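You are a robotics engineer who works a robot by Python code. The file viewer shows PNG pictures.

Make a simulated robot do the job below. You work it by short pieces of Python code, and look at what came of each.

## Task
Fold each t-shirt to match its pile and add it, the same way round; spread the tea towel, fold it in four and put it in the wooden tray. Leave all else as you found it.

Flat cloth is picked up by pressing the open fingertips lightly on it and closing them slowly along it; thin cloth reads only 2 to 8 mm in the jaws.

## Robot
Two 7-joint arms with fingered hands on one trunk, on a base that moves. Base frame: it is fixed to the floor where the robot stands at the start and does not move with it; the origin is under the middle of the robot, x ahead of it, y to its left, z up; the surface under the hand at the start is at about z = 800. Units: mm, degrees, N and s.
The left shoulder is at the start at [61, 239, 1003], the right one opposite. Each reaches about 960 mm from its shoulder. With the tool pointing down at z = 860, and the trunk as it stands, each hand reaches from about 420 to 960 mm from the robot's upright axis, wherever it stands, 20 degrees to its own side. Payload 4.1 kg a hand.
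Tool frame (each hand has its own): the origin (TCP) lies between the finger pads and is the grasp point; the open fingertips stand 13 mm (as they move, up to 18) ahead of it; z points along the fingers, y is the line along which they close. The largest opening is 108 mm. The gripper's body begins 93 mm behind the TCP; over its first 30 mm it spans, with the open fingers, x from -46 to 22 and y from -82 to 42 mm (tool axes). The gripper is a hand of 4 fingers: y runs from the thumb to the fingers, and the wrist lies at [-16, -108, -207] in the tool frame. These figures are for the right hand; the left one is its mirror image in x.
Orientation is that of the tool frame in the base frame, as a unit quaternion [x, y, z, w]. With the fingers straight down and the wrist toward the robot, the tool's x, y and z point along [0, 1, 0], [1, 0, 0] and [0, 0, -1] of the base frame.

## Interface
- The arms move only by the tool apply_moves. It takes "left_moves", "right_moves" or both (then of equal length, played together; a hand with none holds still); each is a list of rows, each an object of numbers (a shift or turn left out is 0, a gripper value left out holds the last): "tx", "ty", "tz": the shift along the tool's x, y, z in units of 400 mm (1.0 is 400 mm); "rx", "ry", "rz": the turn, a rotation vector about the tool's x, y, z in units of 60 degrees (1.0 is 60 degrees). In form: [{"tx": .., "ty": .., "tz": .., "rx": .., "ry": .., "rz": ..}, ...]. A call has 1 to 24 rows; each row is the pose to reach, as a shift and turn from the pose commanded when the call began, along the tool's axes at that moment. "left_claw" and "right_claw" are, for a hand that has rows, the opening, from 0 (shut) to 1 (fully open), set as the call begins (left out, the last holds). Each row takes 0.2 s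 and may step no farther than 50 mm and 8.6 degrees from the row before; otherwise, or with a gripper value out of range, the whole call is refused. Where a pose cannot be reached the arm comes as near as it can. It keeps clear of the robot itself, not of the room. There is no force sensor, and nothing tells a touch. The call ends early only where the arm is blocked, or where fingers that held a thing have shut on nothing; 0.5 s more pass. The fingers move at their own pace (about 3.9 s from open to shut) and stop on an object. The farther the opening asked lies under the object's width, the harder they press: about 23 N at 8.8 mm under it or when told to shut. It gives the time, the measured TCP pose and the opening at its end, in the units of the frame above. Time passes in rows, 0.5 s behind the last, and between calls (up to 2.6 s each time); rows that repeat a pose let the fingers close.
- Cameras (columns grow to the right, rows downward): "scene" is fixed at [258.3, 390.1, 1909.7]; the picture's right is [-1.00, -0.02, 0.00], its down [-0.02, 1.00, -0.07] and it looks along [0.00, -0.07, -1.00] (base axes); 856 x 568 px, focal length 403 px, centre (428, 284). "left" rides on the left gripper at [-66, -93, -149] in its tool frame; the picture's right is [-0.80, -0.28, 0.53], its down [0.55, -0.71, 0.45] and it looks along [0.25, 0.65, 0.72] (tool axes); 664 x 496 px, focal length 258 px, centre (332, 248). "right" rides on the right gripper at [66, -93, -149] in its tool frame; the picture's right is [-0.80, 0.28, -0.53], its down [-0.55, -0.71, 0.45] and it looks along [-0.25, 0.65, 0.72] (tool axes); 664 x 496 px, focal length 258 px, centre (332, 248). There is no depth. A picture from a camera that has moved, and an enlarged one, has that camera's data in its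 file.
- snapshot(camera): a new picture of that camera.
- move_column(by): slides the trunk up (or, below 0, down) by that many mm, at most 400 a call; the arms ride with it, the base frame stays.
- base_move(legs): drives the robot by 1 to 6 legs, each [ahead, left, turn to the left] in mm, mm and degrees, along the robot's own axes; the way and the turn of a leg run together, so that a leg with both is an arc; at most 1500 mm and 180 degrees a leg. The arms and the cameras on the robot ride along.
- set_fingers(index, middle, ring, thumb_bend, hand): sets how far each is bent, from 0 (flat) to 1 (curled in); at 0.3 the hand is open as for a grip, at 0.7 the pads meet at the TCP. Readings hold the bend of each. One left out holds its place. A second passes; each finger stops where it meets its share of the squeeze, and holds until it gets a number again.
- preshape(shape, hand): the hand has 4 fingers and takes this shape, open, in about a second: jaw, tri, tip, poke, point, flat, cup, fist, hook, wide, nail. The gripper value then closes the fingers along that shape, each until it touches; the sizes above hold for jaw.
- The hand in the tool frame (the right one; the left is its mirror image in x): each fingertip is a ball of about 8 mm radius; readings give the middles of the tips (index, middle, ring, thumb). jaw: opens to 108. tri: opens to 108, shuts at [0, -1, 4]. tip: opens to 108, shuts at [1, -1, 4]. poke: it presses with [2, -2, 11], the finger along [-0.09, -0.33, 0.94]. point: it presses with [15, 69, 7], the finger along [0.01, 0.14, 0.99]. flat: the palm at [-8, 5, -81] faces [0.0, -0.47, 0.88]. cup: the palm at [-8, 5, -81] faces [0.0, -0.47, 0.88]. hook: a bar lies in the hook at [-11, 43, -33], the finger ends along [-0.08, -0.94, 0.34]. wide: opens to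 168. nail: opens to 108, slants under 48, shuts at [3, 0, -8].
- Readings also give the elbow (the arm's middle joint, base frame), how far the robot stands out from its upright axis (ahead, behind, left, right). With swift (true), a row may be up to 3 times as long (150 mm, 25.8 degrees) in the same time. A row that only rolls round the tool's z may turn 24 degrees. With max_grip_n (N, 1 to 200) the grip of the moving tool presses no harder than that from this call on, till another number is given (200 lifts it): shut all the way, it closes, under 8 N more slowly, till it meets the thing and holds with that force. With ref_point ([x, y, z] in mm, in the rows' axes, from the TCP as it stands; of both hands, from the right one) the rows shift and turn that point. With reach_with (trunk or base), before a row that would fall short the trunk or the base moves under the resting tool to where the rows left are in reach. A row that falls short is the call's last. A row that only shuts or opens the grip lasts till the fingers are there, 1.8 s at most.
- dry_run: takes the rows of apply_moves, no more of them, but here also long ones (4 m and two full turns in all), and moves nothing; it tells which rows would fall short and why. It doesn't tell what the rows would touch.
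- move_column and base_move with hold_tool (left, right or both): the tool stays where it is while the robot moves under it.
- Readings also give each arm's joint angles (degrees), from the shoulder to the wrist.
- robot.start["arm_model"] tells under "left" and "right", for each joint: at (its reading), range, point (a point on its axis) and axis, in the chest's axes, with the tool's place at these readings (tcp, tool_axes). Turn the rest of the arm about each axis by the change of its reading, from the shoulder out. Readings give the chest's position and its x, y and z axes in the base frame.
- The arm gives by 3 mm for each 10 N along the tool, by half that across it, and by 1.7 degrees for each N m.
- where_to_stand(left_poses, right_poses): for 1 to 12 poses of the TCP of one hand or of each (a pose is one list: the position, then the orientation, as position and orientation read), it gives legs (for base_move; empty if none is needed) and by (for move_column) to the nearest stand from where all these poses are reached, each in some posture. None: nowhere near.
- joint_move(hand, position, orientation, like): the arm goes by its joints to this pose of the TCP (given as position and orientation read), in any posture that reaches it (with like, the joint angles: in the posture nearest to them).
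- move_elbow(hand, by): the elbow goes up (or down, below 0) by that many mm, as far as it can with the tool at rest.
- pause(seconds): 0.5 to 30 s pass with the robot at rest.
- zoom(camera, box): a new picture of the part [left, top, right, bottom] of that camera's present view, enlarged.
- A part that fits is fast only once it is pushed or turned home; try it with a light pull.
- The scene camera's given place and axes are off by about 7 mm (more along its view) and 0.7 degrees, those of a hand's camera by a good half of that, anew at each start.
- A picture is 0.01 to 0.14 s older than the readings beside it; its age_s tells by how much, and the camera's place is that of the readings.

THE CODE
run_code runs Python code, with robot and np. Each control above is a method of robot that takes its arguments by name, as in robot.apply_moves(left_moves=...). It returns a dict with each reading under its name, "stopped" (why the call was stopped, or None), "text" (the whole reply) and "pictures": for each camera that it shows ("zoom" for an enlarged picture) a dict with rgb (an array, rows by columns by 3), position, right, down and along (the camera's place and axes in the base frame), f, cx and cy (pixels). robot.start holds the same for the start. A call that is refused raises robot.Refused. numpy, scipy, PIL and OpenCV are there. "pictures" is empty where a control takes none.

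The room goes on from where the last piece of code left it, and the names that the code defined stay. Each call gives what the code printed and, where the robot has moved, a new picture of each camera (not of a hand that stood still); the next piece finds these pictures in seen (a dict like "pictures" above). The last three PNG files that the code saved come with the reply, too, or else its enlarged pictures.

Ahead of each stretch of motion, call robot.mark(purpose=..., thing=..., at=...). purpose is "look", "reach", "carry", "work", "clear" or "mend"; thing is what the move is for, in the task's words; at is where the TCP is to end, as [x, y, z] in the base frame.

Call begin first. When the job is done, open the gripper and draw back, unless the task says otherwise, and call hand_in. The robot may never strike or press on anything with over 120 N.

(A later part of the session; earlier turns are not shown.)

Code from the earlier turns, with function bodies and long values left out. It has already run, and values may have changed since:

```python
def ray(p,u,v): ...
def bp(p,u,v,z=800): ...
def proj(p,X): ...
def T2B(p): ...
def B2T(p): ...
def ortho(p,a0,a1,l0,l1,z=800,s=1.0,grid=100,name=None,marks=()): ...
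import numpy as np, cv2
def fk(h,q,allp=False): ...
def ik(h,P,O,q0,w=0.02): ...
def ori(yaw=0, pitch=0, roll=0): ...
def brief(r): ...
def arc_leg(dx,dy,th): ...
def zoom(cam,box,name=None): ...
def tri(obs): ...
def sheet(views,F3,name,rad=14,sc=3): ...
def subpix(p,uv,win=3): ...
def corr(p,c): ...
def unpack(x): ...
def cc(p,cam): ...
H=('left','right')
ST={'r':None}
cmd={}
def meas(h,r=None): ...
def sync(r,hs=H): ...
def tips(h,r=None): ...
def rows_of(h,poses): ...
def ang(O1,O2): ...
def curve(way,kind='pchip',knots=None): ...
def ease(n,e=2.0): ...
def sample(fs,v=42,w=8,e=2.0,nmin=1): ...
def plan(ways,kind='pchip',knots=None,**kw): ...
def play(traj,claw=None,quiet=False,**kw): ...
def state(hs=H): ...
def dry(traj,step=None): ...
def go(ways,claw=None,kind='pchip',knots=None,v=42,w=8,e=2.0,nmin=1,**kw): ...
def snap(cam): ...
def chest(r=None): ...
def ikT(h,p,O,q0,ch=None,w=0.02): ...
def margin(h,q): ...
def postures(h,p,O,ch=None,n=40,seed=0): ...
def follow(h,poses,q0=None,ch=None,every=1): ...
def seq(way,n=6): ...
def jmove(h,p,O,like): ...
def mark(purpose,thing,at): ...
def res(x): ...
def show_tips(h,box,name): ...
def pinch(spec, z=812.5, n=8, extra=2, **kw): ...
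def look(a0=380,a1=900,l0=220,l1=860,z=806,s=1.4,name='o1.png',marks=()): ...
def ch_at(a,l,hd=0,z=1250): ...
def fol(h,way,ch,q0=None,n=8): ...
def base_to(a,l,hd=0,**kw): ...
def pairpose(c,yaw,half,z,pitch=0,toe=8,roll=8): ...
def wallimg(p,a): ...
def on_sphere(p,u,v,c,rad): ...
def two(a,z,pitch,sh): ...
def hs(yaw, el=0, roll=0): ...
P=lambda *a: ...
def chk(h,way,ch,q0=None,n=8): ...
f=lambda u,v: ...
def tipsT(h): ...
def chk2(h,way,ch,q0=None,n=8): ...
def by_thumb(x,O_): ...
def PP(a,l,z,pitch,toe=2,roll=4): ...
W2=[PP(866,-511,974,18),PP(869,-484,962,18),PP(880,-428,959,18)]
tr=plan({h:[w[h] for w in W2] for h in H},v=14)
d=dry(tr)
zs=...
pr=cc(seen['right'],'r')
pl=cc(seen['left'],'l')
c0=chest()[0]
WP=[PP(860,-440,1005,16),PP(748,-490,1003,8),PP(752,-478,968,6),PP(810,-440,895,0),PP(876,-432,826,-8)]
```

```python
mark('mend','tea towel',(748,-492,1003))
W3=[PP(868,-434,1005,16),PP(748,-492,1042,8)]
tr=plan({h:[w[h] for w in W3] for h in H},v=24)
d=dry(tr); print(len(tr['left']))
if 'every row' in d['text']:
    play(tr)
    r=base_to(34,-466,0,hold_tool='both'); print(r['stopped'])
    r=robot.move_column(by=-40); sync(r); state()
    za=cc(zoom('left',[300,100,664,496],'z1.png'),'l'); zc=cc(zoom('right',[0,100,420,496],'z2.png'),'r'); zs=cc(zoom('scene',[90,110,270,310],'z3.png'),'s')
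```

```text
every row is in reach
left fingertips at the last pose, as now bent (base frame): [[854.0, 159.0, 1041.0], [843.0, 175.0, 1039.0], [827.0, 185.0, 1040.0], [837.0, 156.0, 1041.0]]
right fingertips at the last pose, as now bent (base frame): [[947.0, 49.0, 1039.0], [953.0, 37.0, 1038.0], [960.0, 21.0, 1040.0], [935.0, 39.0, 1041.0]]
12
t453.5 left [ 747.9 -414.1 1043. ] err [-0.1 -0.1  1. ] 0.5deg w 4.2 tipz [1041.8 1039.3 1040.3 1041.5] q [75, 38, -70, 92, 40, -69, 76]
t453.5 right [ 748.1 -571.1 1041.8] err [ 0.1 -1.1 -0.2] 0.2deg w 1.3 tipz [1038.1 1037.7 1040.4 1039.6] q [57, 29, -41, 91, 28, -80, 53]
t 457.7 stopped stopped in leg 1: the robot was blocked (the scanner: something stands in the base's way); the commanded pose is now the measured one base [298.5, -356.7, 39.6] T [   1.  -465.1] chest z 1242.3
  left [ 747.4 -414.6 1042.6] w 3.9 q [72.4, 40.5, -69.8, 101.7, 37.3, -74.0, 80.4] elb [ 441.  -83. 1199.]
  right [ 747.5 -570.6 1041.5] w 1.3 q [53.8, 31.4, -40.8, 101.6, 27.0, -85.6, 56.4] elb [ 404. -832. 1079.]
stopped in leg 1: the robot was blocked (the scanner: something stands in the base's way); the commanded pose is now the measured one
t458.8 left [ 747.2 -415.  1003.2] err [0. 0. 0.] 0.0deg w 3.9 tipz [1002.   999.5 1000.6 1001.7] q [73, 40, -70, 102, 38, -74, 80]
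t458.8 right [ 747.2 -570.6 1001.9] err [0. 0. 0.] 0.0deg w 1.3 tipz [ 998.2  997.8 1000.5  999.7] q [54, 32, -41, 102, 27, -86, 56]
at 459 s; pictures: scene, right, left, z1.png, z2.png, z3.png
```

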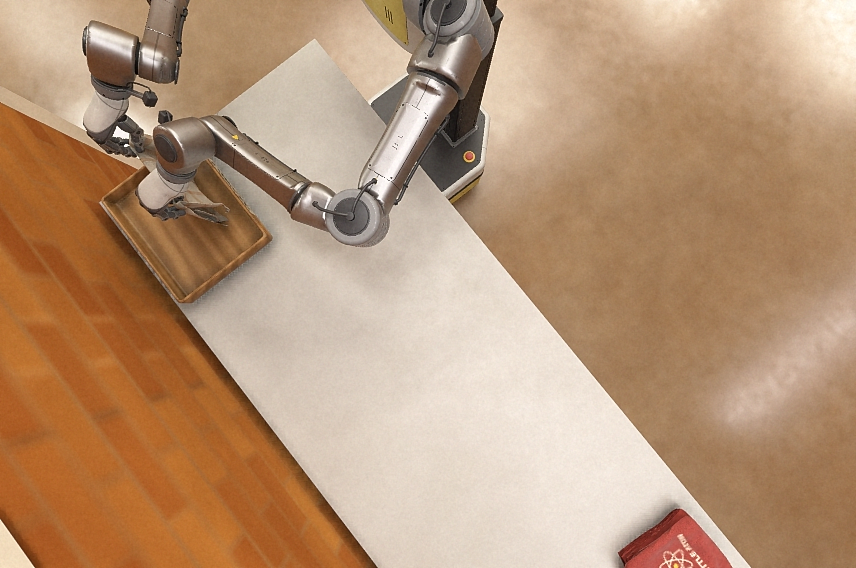

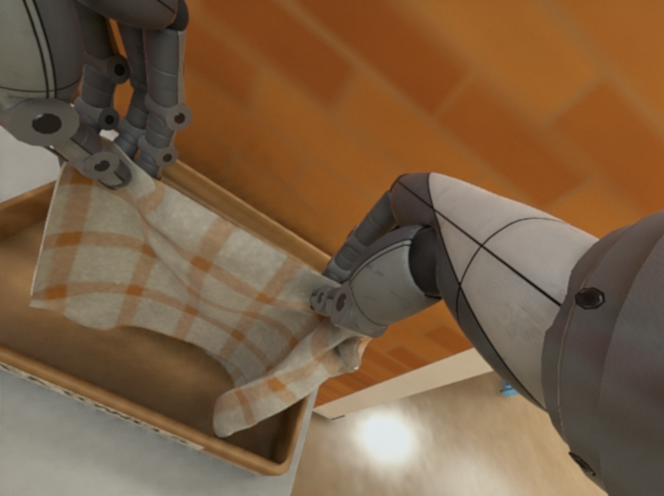

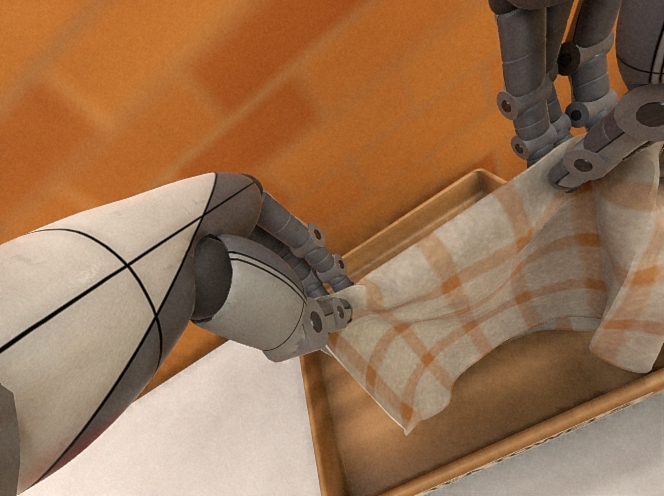

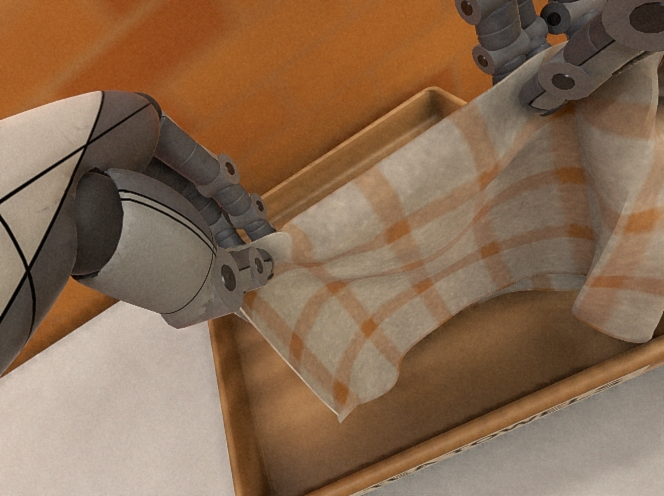

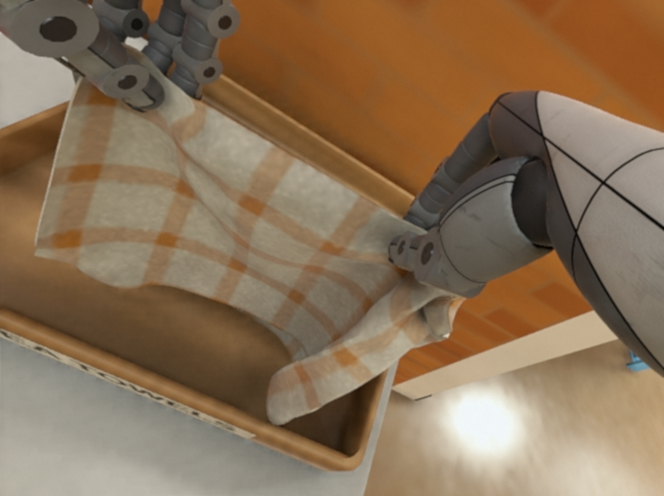

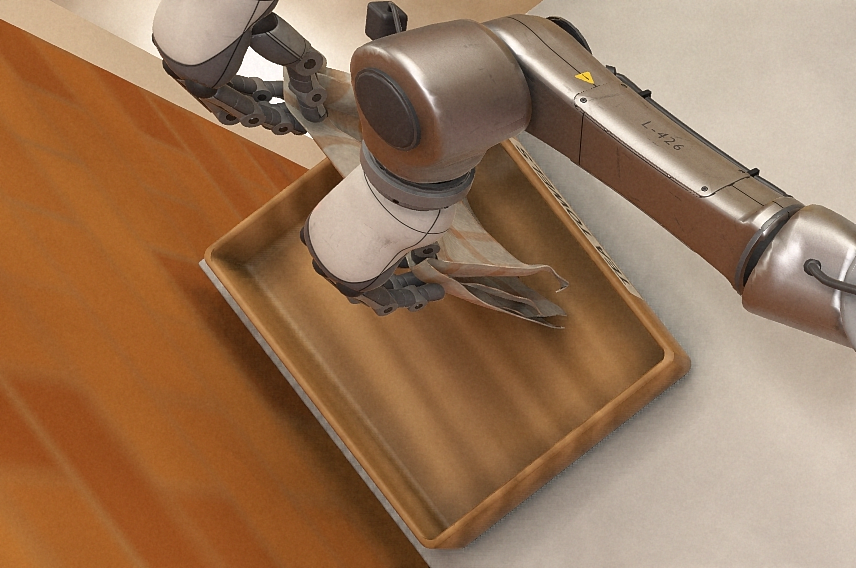

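```python
pr=cc(seen['right'],'r'); pl=cc(seen['left'],'l')
print('near crest',tri([(pr,214,400),(pl,590,346)]),' foot',tri([(pr,222,436),(pl,650,372)]))
print('near-left',tri([(pr,29,306),(pl,407,435),(zs,568,287)]))
print('far-left',[B2T(bp(zs,565,327,z)).round() for z in (840,850)])
c0=chest()[0]; print(c0)
for dz in (0,-70,-120):
    ch=(c0+P(0,0,dz),chest()[1]); print('==',dz)
    WP=[PP(752,-478,966,6),PP(810,-440,895,2),PP(872,-432,824,-3),PP(884,-432,832,-3)]
    for h in ['right']: chk2(h,[cmd[h]]+[w[h] for w in WP],ch)
```

```text
near crest (array([ 695.7, -549.8,  862.8]), array([2.7, 2.7]))  foot (array([ 675.9, -575.2,  834. ]), array([1.1, 1.1]))
near-left (array([ 694.9, -390.2,  871.6]), array([1.2, 0.8, 1.5]))
far-left [array([ 729., -377.,  840.]), array([ 726., -373.,  850.])]
[   5.44827339 -464.00512531 1201.4       ]
== 0
    right [ 752. -556.  966.] [53, 29, -43, 97, 26, -83, 56] e0 m30 j6 [ 407. -818. 1027.]
    right [ 810. -518.  895.] [58, 20, -48, 73, 28, -71, 53] e0 m34 j2 [ 427. -752. 1033.]
    right [ 872. -510.  824.] [72, 4, -54, 24, 45, -49, 36] e0 m22 j4 [ 448. -626. 1091.]
    right [ 884. -510.  832.] [81, 6, -99, 21, 90, -39, 39] e4 m17 j4 [ 457. -618. 1125.]
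== -70
    right [ 752. -556.  966.] [59, 30, -40, 98, 31, -89, 56] e0 m24 j6 [ 427. -815.  994.]
    right [ 810. -518.  895.] [63, 22, -45, 77, 31, -78, 52] e0 m27 j6 [ 442. -756.  995.]
    right [ 872. -510.  824.] [71, 11, -49, 40, 40, -61, 40] e0 m34 j2 [ 457. -668. 1029.]
    right [ 884. -510.  832.] [75, 8, -49, 31, 44, -58, 36] e0 m29 j4 [ 460. -643. 1051.]
== -120
    right [ 752. -556.  966.] [64, 30, -38, 98, 35, -93, 55] e0 m20 j6 [ 440. -811.  973.]
    right [ 810. -518.  895.] [66, 23, -43, 78, 34, -82, 52] e0 m23 j6 [ 452. -756.  971.]
    right [ 872. -510.  824.] [74, 13, -47, 45, 41, -66, 41] e0 m35 j2 [ 463. -678.  998.]
    right [ 884. -510.  832.] [77, 11, -47, 37, 43, -64, 38] e0 m34 j2 [ 466. -658. 1017.]
at 459 s; pictures: none, as the robot has not moved
```

```python
mark('carry','tea towel',(872,-432,826))
r=robot.move_column(by=-70,hold_tool='both'); sync(r); print(r['stopped']); state()
W4=[PP(747,-485,968,7),PP(765,-459,935,5),PP(815,-439,878,1),PP(872,-434,826,-3)]
tr=plan({h:[w[h] for w in W4] for h in H},v=18)
d=dry(tr); print(len(tr['left']))
if 'every row' in d['text']:
    play(tr)
    za=cc(zoom('left',[260,60,664,496],'z1.png'),'l'); zc=cc(zoom('right',[0,60,440,496],'z2.png'),'r'); zs=cc(zoom('scene',[90,120,280,310],'z3.png'),'s')
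```

```text
None
t461.1 left [ 747.4 -414.7 1002.9] err [0. 0. 0.] 0.0deg w 3.9 tipz [1001.7  999.2 1000.2 1001.4] q [78, 42, -67, 103, 45, -78, 78]
t461.1 right [ 747.1 -570.5 1002.1] err [0. 0. 0.] 0.0deg w 1.3 tipz [ 998.4  998.  1000.7  999.9] q [60, 32, -38, 102, 32, -92, 56]
every row is in reach
left fingertips at the last pose, as now bent (base frame): [[912.0, 283.0, 822.0], [901.0, 300.0, 820.0], [885.0, 309.0, 823.0], [896.0, 281.0, 825.0]]
right fingertips at the last pose, as now bent (base frame): [[1005.0, 173.0, 821.0], [1010.0, 162.0, 821.0], [1018.0, 146.0, 824.0], [993.0, 163.0, 825.0]]
16
t464.8 left [ 872.6 -355.8  827. ] err [0.6 0.2 1. ] 0.1deg w 3.9 tipz [823.2 821.1 823.6 826.5] q [74, 26, -71, 54, 58, -55, 49]
t464.8 right [ 873.5 -511.6  825.9] err [ 1.5  0.4 -0.1] 0.3deg w 1.3 tipz [820.  820.4 824.3 824.8] q [71, 11, -47, 42, 39, -62, 40]
at 465 s; pictures: scene, right, left, z1.png, z2.png, z3.png
```

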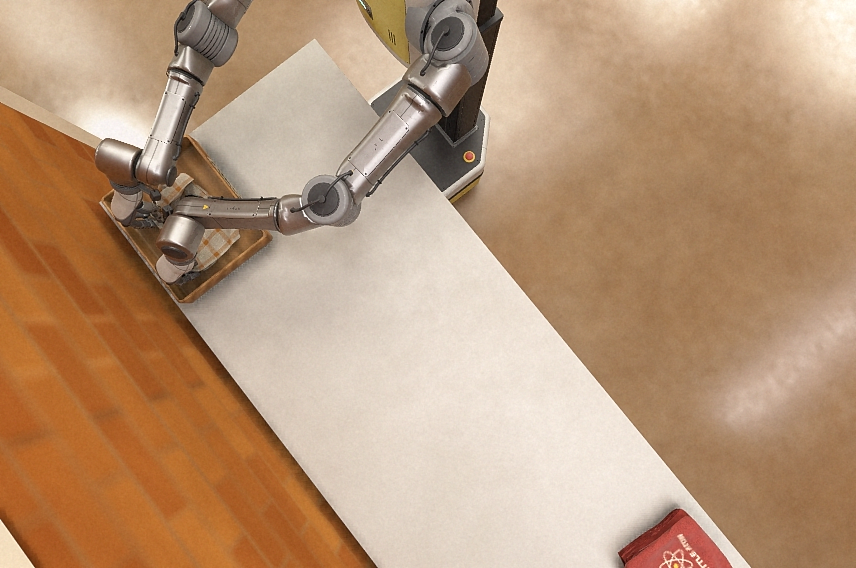

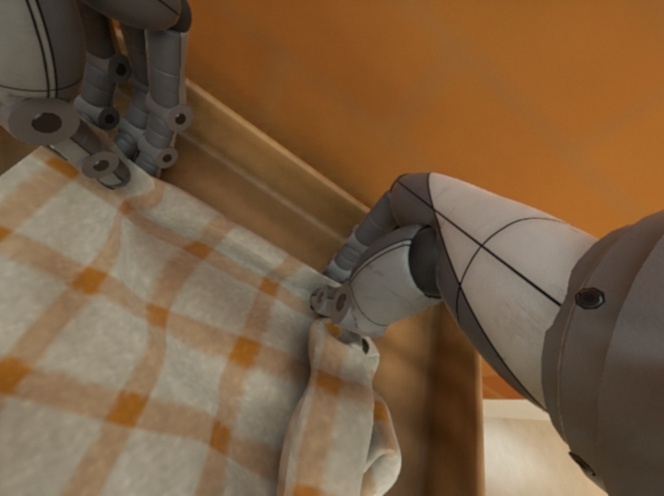

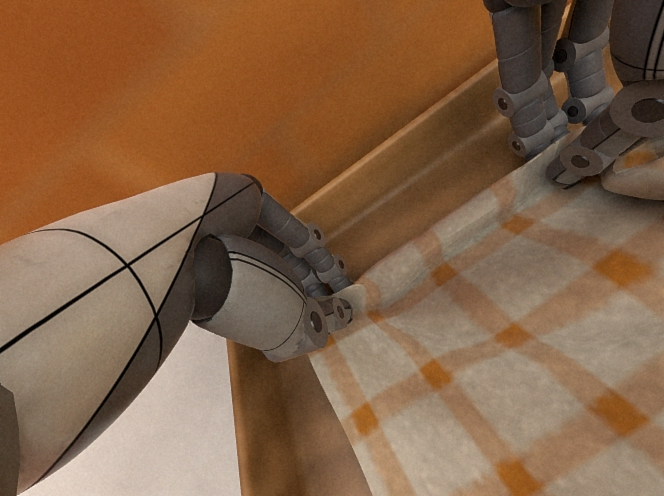

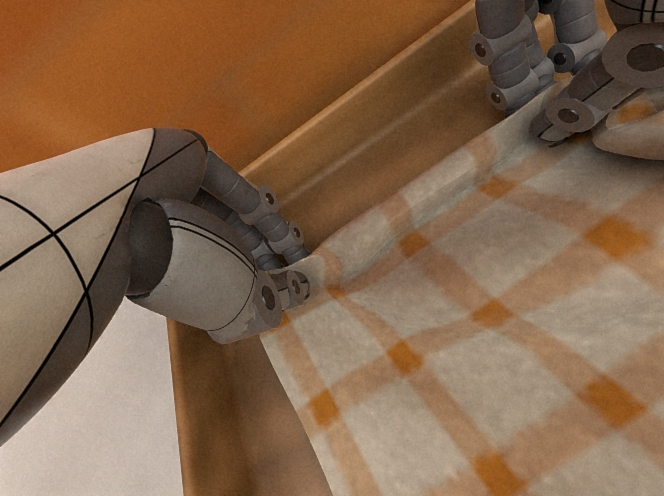

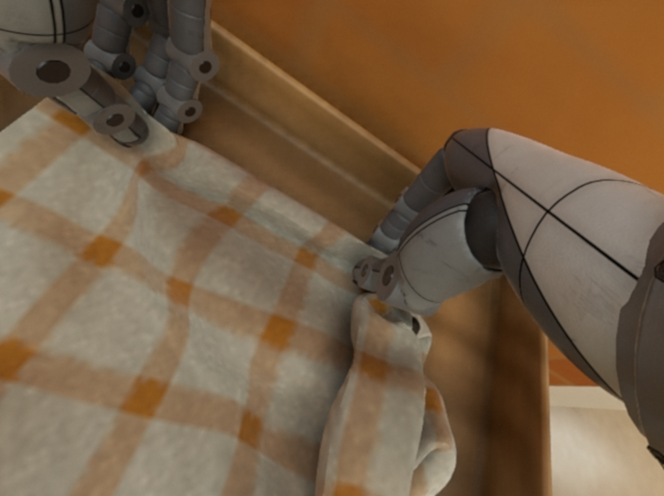

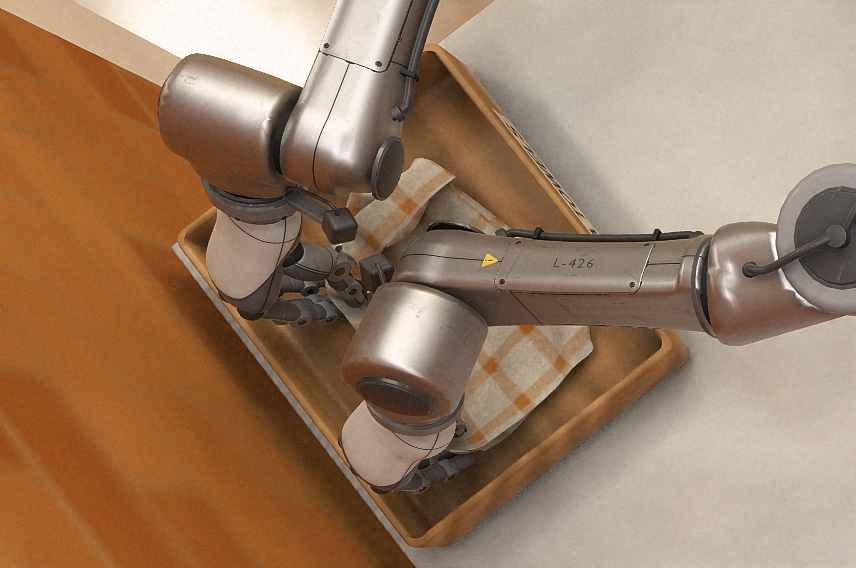

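```python
mark('clear','tea towel',(860,-434,900))
st=[(1,0.5),(3,1),(6,2),(8,4),(9,9),(9,18),(8,32)]
tr={h:[(cmd[h][0]+P(a_,0,z_),cmd[h][1]) for a_,z_ in st] for h in H}
d=dry(tr)
if 'every row' in d['text']:
    play(tr,claw={'left':32,'right':32})
    tr=plan({'left':[(P(862,-340,905),ori(-8,2,-3)),(P(740,-215,945),ori(-30,10))],'right':[(P(862,-525,905),ori(8,2,3)),(P(760,-600,945),ori(25,10))]},v=28)
    d=dry(tr)
    if 'every row' in d['text']:
        play(tr)
        p,o=look(640,970,-660,-260,z=815,s=2.2)
```

```text
every row is in reach
left fingertips at the last pose, as now bent (base frame): [[918.0, 288.0, 854.0], [907.0, 305.0, 851.0], [891.0, 314.0, 855.0], [902.0, 286.0, 857.0]]
right fingertips at the last pose, as now bent (base frame): [[1011.0, 178.0, 853.0], [1017.0, 167.0, 853.0], [1024.0, 151.0, 856.0], [999.0, 168.0, 857.0]]
t467.6 left [ 880.9 -355.7  857.5] err [ 0.9  0.3 -0.5] 0.2deg w 32.2 tipz [852.9 852.2 853.2 855.9] q [77, 26, -70, 52, 60, -57, 47]
t467.6 right [ 879.7 -512.2  858. ] err [-0.3 -0.2  0. ] 0.2deg w 33.5 tipz [853.6 852.5 854.8 856.2] q [73, 12, -46, 42, 40, -64, 39]
every row is in reach
left fingertips at the last pose, as now bent (base frame): [[732.0, 305.0, 945.0], [729.0, 323.0, 945.0], [725.0, 340.0, 948.0], [682.0, 307.0, 937.0]]
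right fingertips at the last pose, as now bent (base frame): [[970.0, 52.0, 945.0], [987.0, 43.0, 945.0], [1003.0, 35.0, 949.0], [960.0, 4.0, 938.0]]
t471.1 left [ 740.  -214.2  944.9] err [-0.   0.8 -0.1] 0.2deg w 32.2 tipz [945.1 945.9 947.9 937.7] q [64, 68, -63, 105, 65, -43, 30]
t471.1 right [ 760.1 -599.5  945.4] err [0.1 0.5 0.4] 0.1deg w 33.5 tipz [945.8 945.6 949.2 938.4] q [54, 39, -38, 100, 43, -72, 31]
at 471 s; pictures: scene, right, left, o1.png
```

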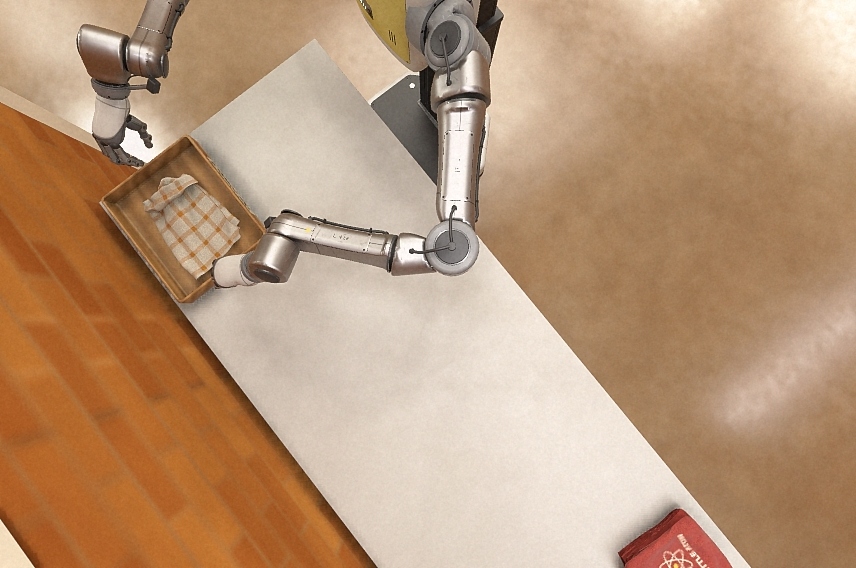

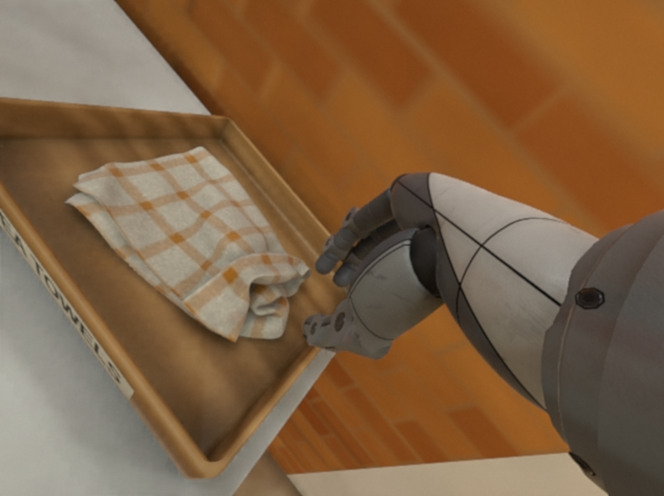

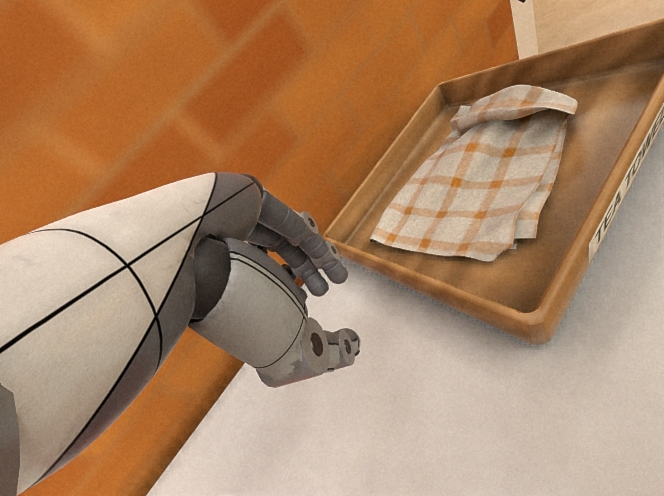

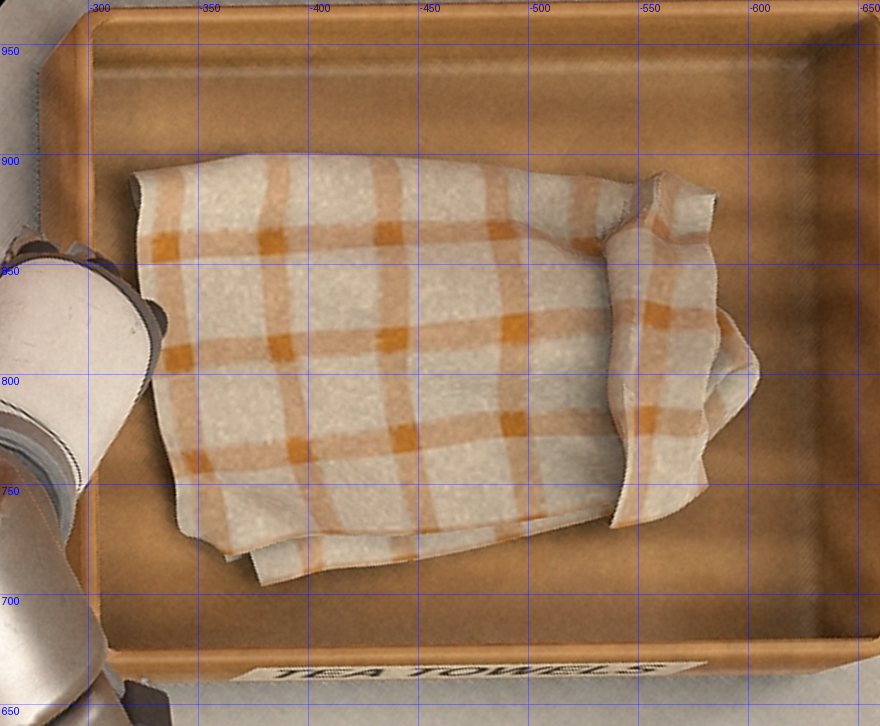

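```python
zc=cc(zoom('right',[170,220,330,350],'z2.png'),'r'); za=cc(zoom('left',[430,70,590,190],'z1.png'),'l'); zs=cc(zoom('scene',[130,160,220,225],'z3.png'),'s')
```

```text
at 471 s; pictures: z2.png, z1.png, z3.png
```

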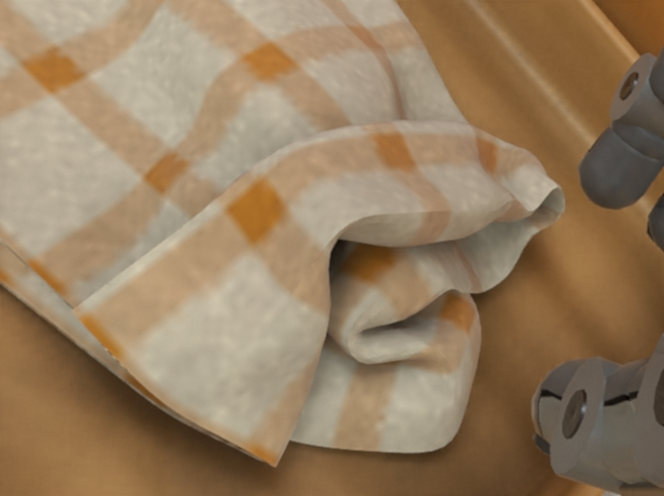

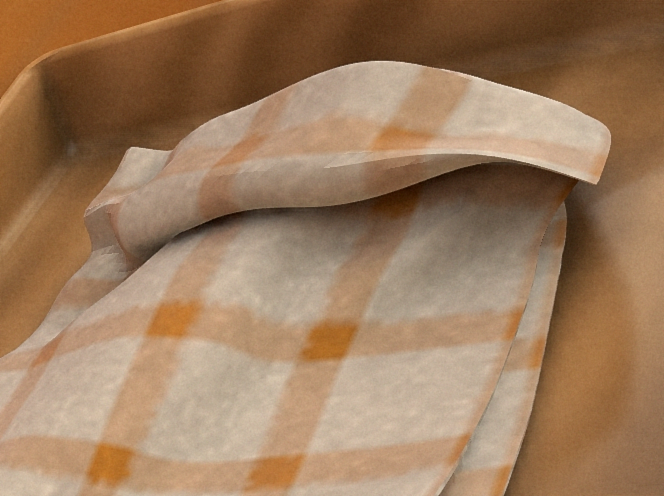

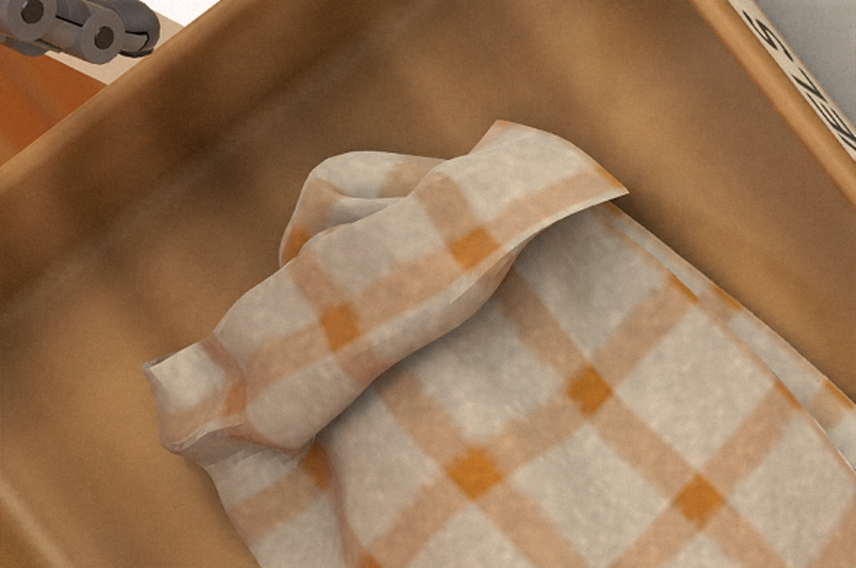

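```python
zc1=cc(zoom('right',[50,130,230,290],'z2.png'),'r'); za1=cc(zoom('left',[360,150,580,280],'z1.png'),'l'); zs1=cc(zoom('scene',[170,195,260,290],'z3.png'),'s')
```

```text
at 471 s; pictures: z2.png, z1.png, z3.png
```

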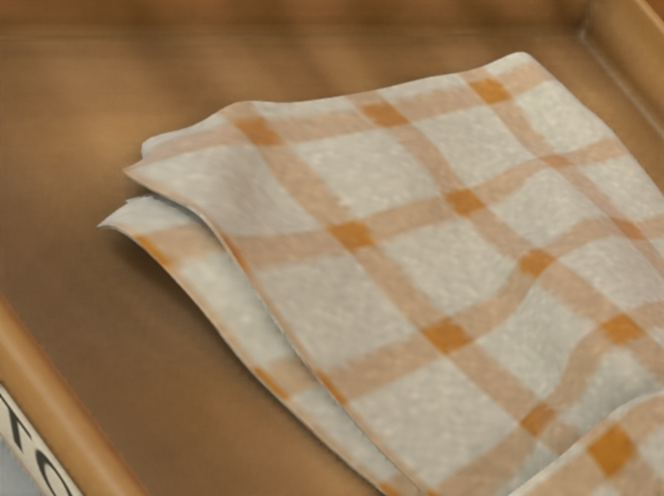

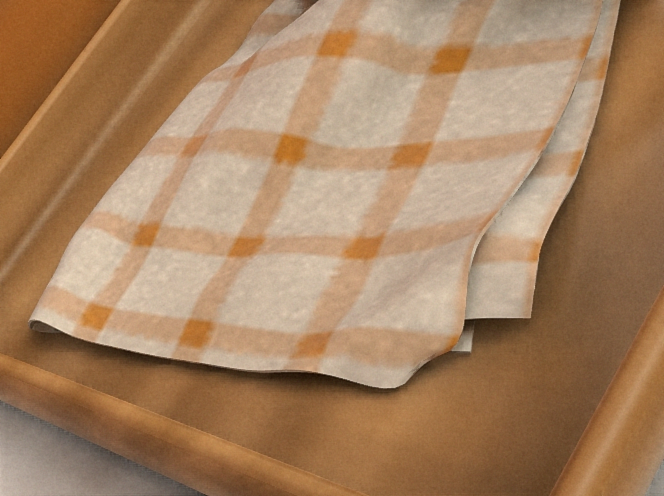

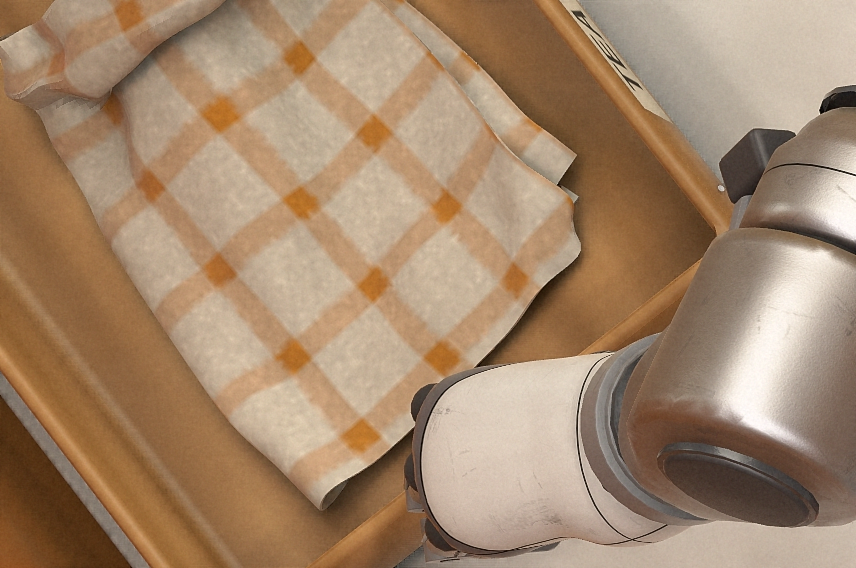

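```python
pts={'top crest end':[(zc,76,311),(zs,628,192),(za,598,184)],
'top fold corner':[(zc,277,466),(zs,499,121)],
'beam cross1':[(zc,255,210),(zs,472,248),(za,400,140)],
'beam cross2':[(zc,393,150),(zs,340,325),(za,232,155)],
'beam cross3':[(zc,487,155),(zs,236,403),(za,113,218)],
'ridge end':[(zc,562,195),(zs,146,366),(za,131,148)],
'arch lip':[(zc,335,238),(zs,415,185)],
'bottom loop':[(zc,458,312),(zs,297,240)],
'bottom knee':[(zc,450,445),(zs,335,153)],
'bottom edge in':[(zc,292,441),(zs,445,160)],
'top cross 4':[(zc,53,70),(zs,590,388),(za,330,340)],
'top cross 4b':[(zc,266,62),(zs,475,470),(za,174,318)],
}
for k,v in pts.items(): print(k,*tri(v))
for k,v in {'A':[(zc1,125,172),(zs1,573,200)],'B1':[(zc1,98,227),(zs1,577,156),(za1,531,318)],'3rd':[(zs1,578,197),(za1,471,351)],'ridgeL':[(zc1,522,52),(zs1,323,510),(za1,30,320)]}.items(): print(k,*tri(v))
```

```text
top crest end [ 724.6 -522.9  838.4] [0.2 0.8 0.8]
top fold corner [ 748.3 -579.1  819.3] [0.7 0.7]
beam cross1 [ 766.7 -526.   857.4] [1.2 0.9 1.6]
beam cross2 [ 812.1 -529.2  859.9] [1.  2.  2.6]
beam cross3 [ 861.1 -540.   838.4] [0.6 5.6 5.8]
ridge end [ 871.2 -566.6  844.2] [0.6 1.1 1.6]
arch lip [ 766.2 -545.4  871.7] [2.1 2.1]
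bottom loop [ 814.1 -576.9  833.7] [0.6 0.6]
bottom knee [ 795.8 -605.7  814.4] [0.2 0.2]
bottom edge in [ 763.5 -577.7  816.8] [5.5 5.5]
top cross 4 [ 759.5 -466.9  846.8] [7.8 9.9 4.7]
top cross 4b [ 811.7 -480.1  840.1] [1.  1.  1.4]
A [ 716.9 -362.3  817.5] [0.2 0.2]
B1 [ 704.3 -378.8  814.2] [0.5 0.4 0.9]
3rd [ 715.8 -364.   811.8] [0.7 0.7]
ridgeL [ 885.8 -317.2  821.6] [2.7 2.1 2.1]
at 471 s; pictures: none, as the robot has not moved
```

```python
OA=ori(-46,29); OB=ori(25,8,-8)
A0=P(866,-547,819); A1=P(885,-552,819)
idxT=P(9,4,4); 
def by_idx(x,O_): return x-O_@idxT
B0=by_idx(P(781,-585,816),OB); B1_=by_idx(P(745,-574,816),OB); print(B0.round(1),B1_.round(1))
SP=np.array([(9,4,4,8),(-10,3,4,8),(-27,4,0,8),(2,-5,2,8),(9,18,-14,10),(-10,18,-14,10),(-28,18,-17,10),(9,35,-38,11),(-10,35,-38,11),(-29,35,-40,11),(10,32,-82,13),(-33,32,-82,14),(0,-22,-16,11),(-3,-40,-42,13),(-8,-40,-85,22),(-13,0,-105,38),(-14,-45,-140,36),(-16,-108,-207,52),(66,-93,-149,22)],float)
def sph(h,p_,O_):
    q_=SP[:,:3]*([-1,1,1] if h=='left' else [1,1,1]); return p_+q_@O_.T, SP[:,3]
def wallgap(h,p_,O_):
    X,r_=sph(h,p_,O_); g=[]
    for x,rr in zip(X,r_):
        dz=max(0,x[2]-855)
        ds=[np.hypot(max(0,x[1]+630) if x[1]>-637 else -637-x[1],dz),np.hypot(max(0,x[0]-667) if x[0]>660 else 660-x[0],dz),np.hypot(max(0,941-x[0]),dz),np.hypot(max(0,-287-x[1]) if x[1]<-280 else x[1]+280,dz)]
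        g.append(min(ds)-rr)
    return round(min(g),1),int(np.argmin(g))
def handgap(pl_,Ol_,pr_,Or_):
    X,r1=sph('left',pl_,Ol_); Y,r2=sph('right',pr_,Or_); D=np.linalg.norm(X[:,None]-Y[None],axis=2)-r1[:,None]-r2[None]; return round(D.min(),1),np.unravel_index(D.argmin(),D.shape)
print(wallgap('left',A0,OA),wallgap('left',A1,OA),wallgap('right',B0,OB),wallgap('right',B1_,OB),handgap(A0,OA,B0,OB))
trA=plan({'left':[(P(835,-470,925),ori(-42,24)),(A0+P(-8,2,55),OA),(A0,OA)],'right':[(B0+P(-2,-4,95),OB),(B0+P(0,-2,50),OB),(B0,OB)]},v=22)
trB={'left':[(A0+(A1-A0)*t,OA) for t in ease(6)],'right':[(B0+(B1_-B0)*t,OB) for t in ease(6)]}
d=dry({h:trA[h]+trB[h] for h in H}); print(len(trA['left']))
ch=chest()
chk2('left',[cmd['left'],(A0,OA),(A1,OA)],ch); chk2('right',[cmd['right'],(B0,OB),(B1_,OB)],ch)
```

```text
[ 780.3 -594.6  820.6] [ 744.3 -583.6  820.6]
(np.float64(38.0), 9) (np.float64(20.6), 6) (np.float64(4.7), 2) (np.float64(15.7), 2) (np.float64(31.5), (np.int64(15), np.int64(10)))
every row is in reach
left fingertips at the last pose, as now bent (base frame): [[1055.0, 132.0, 827.0], [1057.0, 150.0, 827.0], [1058.0, 168.0, 829.0], [1013.0, 147.0, 804.0]]
right fingertips at the last pose, as now bent (base frame): [[948.0, 54.0, 819.0], [965.0, 45.0, 821.0], [980.0, 38.0, 828.0], [938.0, 6.0, 815.0]]
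25
    left [ 866. -547.  819.] [71, 18, -76, 53, 66, -9, 13] e0 m41 j2 [ 457. -219. 1025.]
    left [ 885. -552.  819.] [74, 13, -71, 41, 95, -14, -20] e0 m36 j2 [ 461. -259. 1038.]
    right [ 780. -595.  821.] [49, 32, -46, 89, 29, -63, 29] e0 m45 j6 [ 386. -843.  943.]
    right [ 744. -584.  821.] [46, 33, -47, 97, 26, -67, 33] e0 m47 j4 [ 372. -853.  929.]
at 471 s; pictures: scene
```

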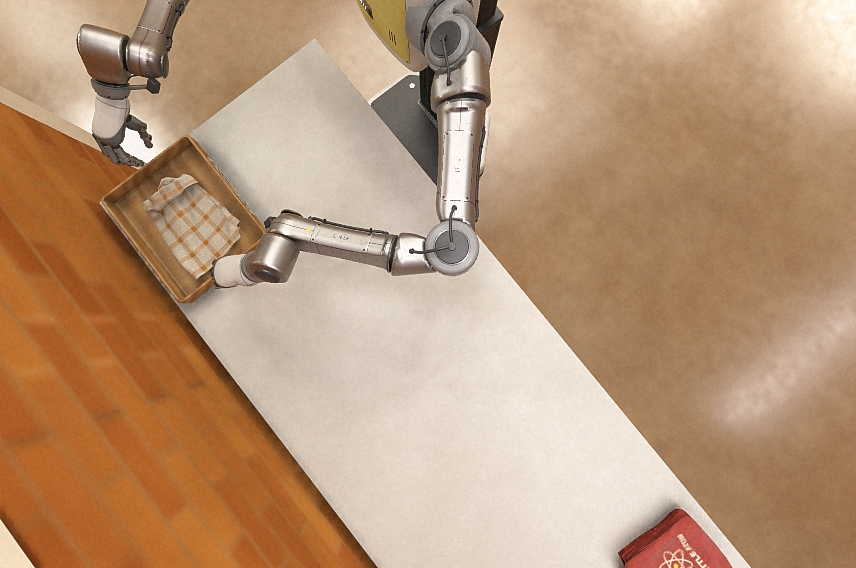

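```python
mark('mend','tea towel',(780,-595,821))
OA=ori(-46,24); A0=P(866,-547,825); A1=P(885,-552,824)
trA=plan({'left':[(P(835,-470,925),ori(-42,20)),(A0+P(-8,2,50),OA),(A0,OA)],'right':[(B0+P(-2,-4,95),OB),(B0+P(0,-2,50),OB),(B0+P(0,0,3),OB)]},v=24)
trB={'left':[(A0+(A1-A0)*t,OA) for t in ease(4)],'right':[(B0+(B1_-B0)*t,OB) for t in ease(4)]}
d=dry({h:trA[h]+trB[h] for h in H}); print(len(trA['left']))
if 'every row' in d['text']:
    play(trA,claw={'left':4,'right':4})
    print(tips('left').round(1)); print(tips('right').round(1))
    za=cc(zoom('left',[250,60,664,420],'z1.png'),'l'); zc=cc(zoom('right',[130,100,420,400],'z2.png'),'r')
```

```text
every row is in reach
left fingertips at the last pose, as now bent (base frame): [[1056.0, 132.0, 830.0], [1058.0, 150.0, 830.0], [1059.0, 167.0, 832.0], [1012.0, 147.0, 811.0]]
right fingertips at the last pose, as now bent (base frame): [[948.0, 54.0, 819.0], [965.0, 45.0, 821.0], [980.0, 38.0, 828.0], [938.0, 6.0, 815.0]]
22
t476.7 left [ 867.7 -547.4  824.5] err [ 1.7 -0.4 -0.5] 0.2deg w 4.4 tipz [824.6 824.  825.2 819.3] q [72, 17, -72, 52, 72, -19, 5]
t476.7 right [ 781.1 -594.1  823.7] err [0.9 0.5 0.1] 0.1deg w 3.1 tipz [820.7 822.6 829.7 819.6] q [50, 33, -47, 90, 30, -63, 30]
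[[ 866.9 -558.7  824.6]
 [ 881.5 -547.1  824. ]
 [ 890.5 -531.1  825.2]
 [ 862.4 -544.   819.3]]
[[ 786.3 -583.3  820.7]
 [ 795.4 -598.8  822.6]
 [ 801.6 -614.8  829.7]
 [ 772.5 -596.3  819.6]]
at 477 s; pictures: scene, right, left, z1.png, z2.png
```

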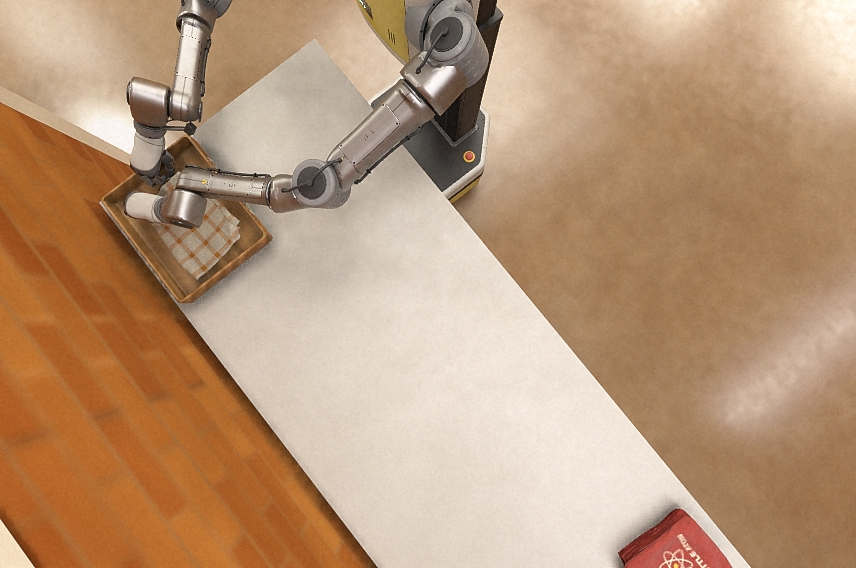

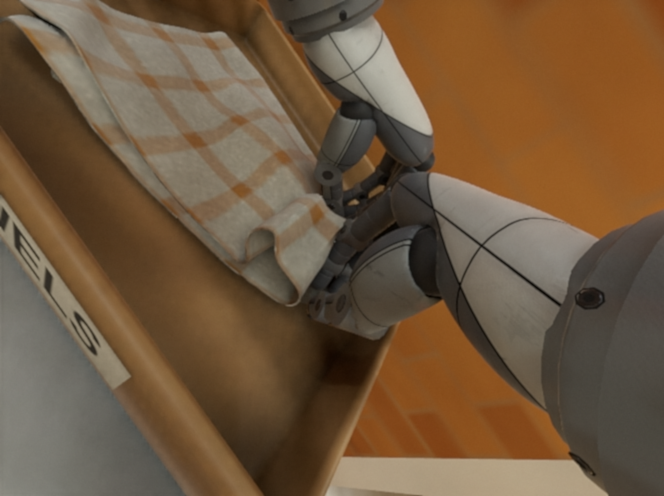

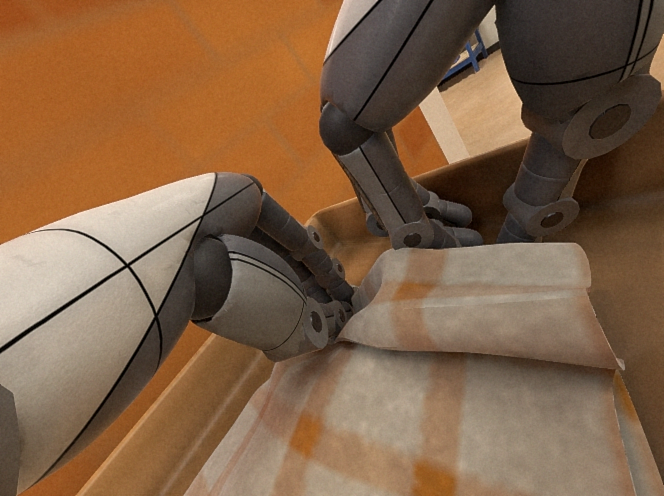

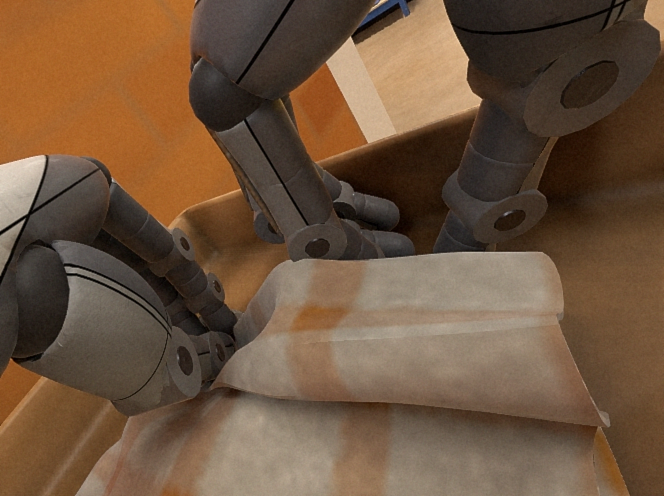

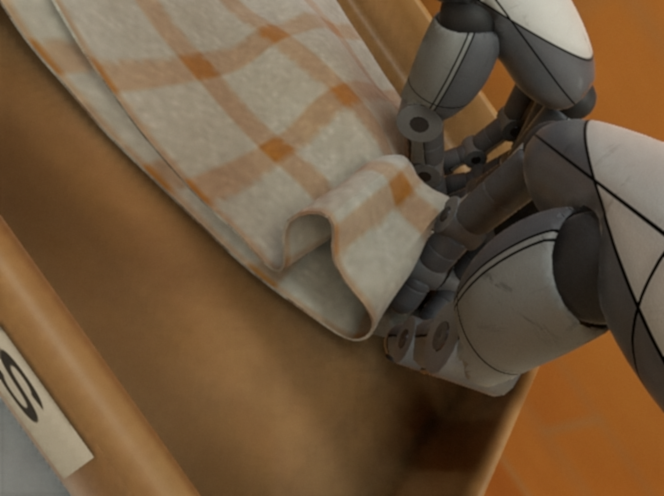

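```python
for nm,(u,v) in dict(corner=(362,340),valley=(280,270)).items(): print(nm,B2T(bp(zc,u,v,812)).round())
A0p=A0+P(0,0,-3); B0p=B0+P(0,0,-2.2)
play({'left':[(A0+P(0,0,-1.5),OA),(A0p,OA)],'right':[(B0+P(0,0,0),OB),(B0p,OB)]})
print(tips('left').round(1)[:,2],tips('right').round(1)[:,2])
zs=cc(zoom('scene',[130,150,220,225],'z3.png'),'s')
```

```text
corner [ 760. -585.  812.]
valley [ 746. -543.  812.]
t477.6 left [ 867.3 -547.2  823.4] err [ 1.3 -0.2  1.4] 0.1deg w 4.4 tipz [824.  822.9 824.2 818.2] q [72, 17, -72, 51, 72, -18, 5]
t477.6 right [ 780.5 -593.8  820.9] err [0.3 0.7 2.5] 0.2deg w 3.4 tipz [817.9 819.8 826.9 816.8] q [49, 32, -47, 90, 29, -63, 30]
[824.  822.9 824.2 818.2] [817.9 819.8 826.9 816.8]
at 478 s; pictures: scene, z3.png
```

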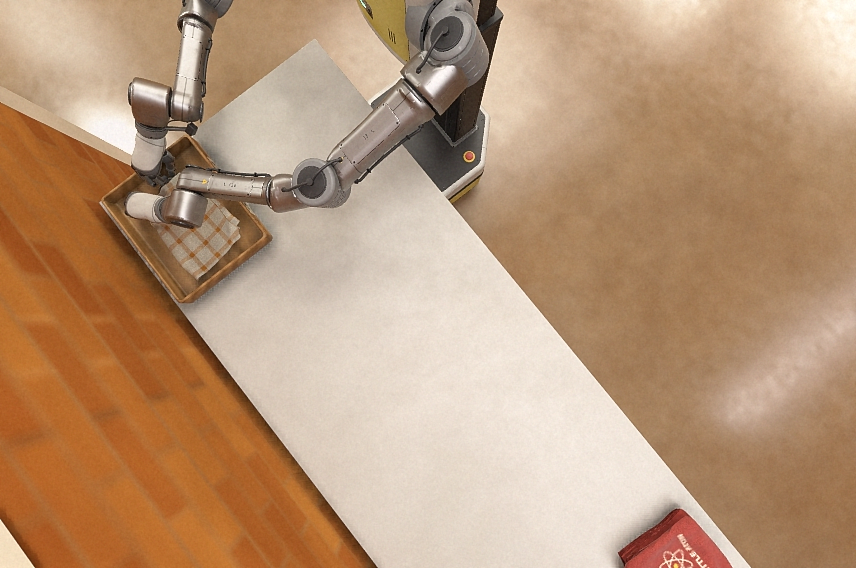

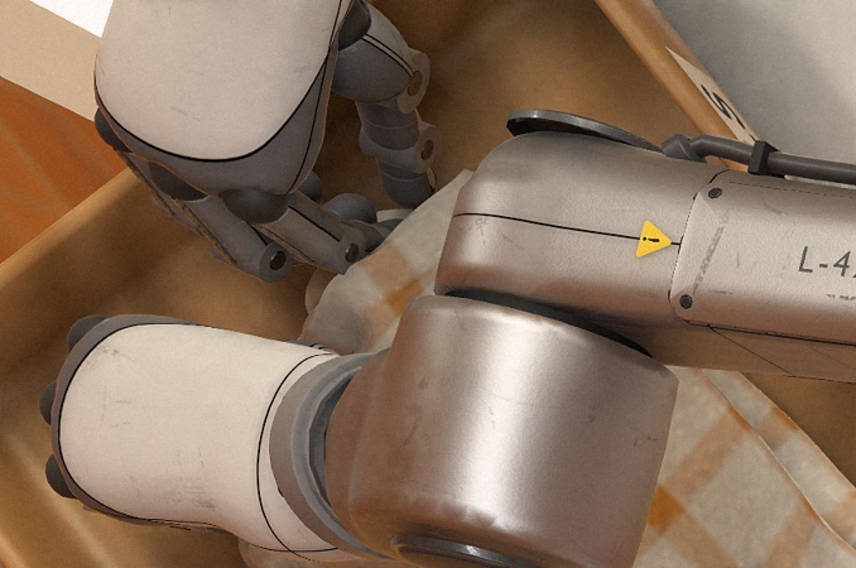

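```python
ts=ease(6)
tr={'left':[(A0p+P(18,-4,0)*t,OA) for t in ts],'right':[(B0p+P(0,0,0.7)+P(-36,6,0)*t,OB) for t in ts]}
d=dry(tr)
if 'every row' in d['text']:
    play(tr); print(tips('right').round(1))
    za=cc(zoom('left',[250,60,664,420],'z1.png'),'l'); zc=cc(zoom('right',[130,100,420,400],'z2.png'),'r'); zs=cc(zoom('scene',[120,140,230,235],'z3.png'),'s')
```

```text
every row is in reach
left fingertips at the last pose, as now bent (base frame): [[1039.0, 133.0, 822.0], [1042.0, 152.0, 821.0], [1039.0, 170.0, 822.0], [1026.0, 143.0, 817.0]]
right fingertips at the last pose, as now bent (base frame): [[945.0, 37.0, 815.0], [962.0, 30.0, 818.0], [978.0, 21.0, 824.0], [944.0, 16.0, 815.0]]
t479.3 left [ 885.8 -551.7  823.2] err [ 1.8 -0.7  1.2] 0.2deg w 2.3 tipz [822.6 821.8 823.2 819. ] q [75, 11, -67, 38, 90, -21, -17]
t479.3 right [ 744.4 -588.2  820.9] err [0.1 0.4 1.8] 0.1deg w 3.4 tipz [817.7 819.8 826.9 816.8] q [46, 34, -47, 97, 26, -67, 33]
[[ 750.6 -575.7  817.7]
 [ 758.6 -593.   819.8]
 [ 764.8 -608.9  826.9]
 [ 735.7 -590.4  816.8]]
at 479 s; pictures: scene, right, left, z1.png, z2.png, z3.png
```

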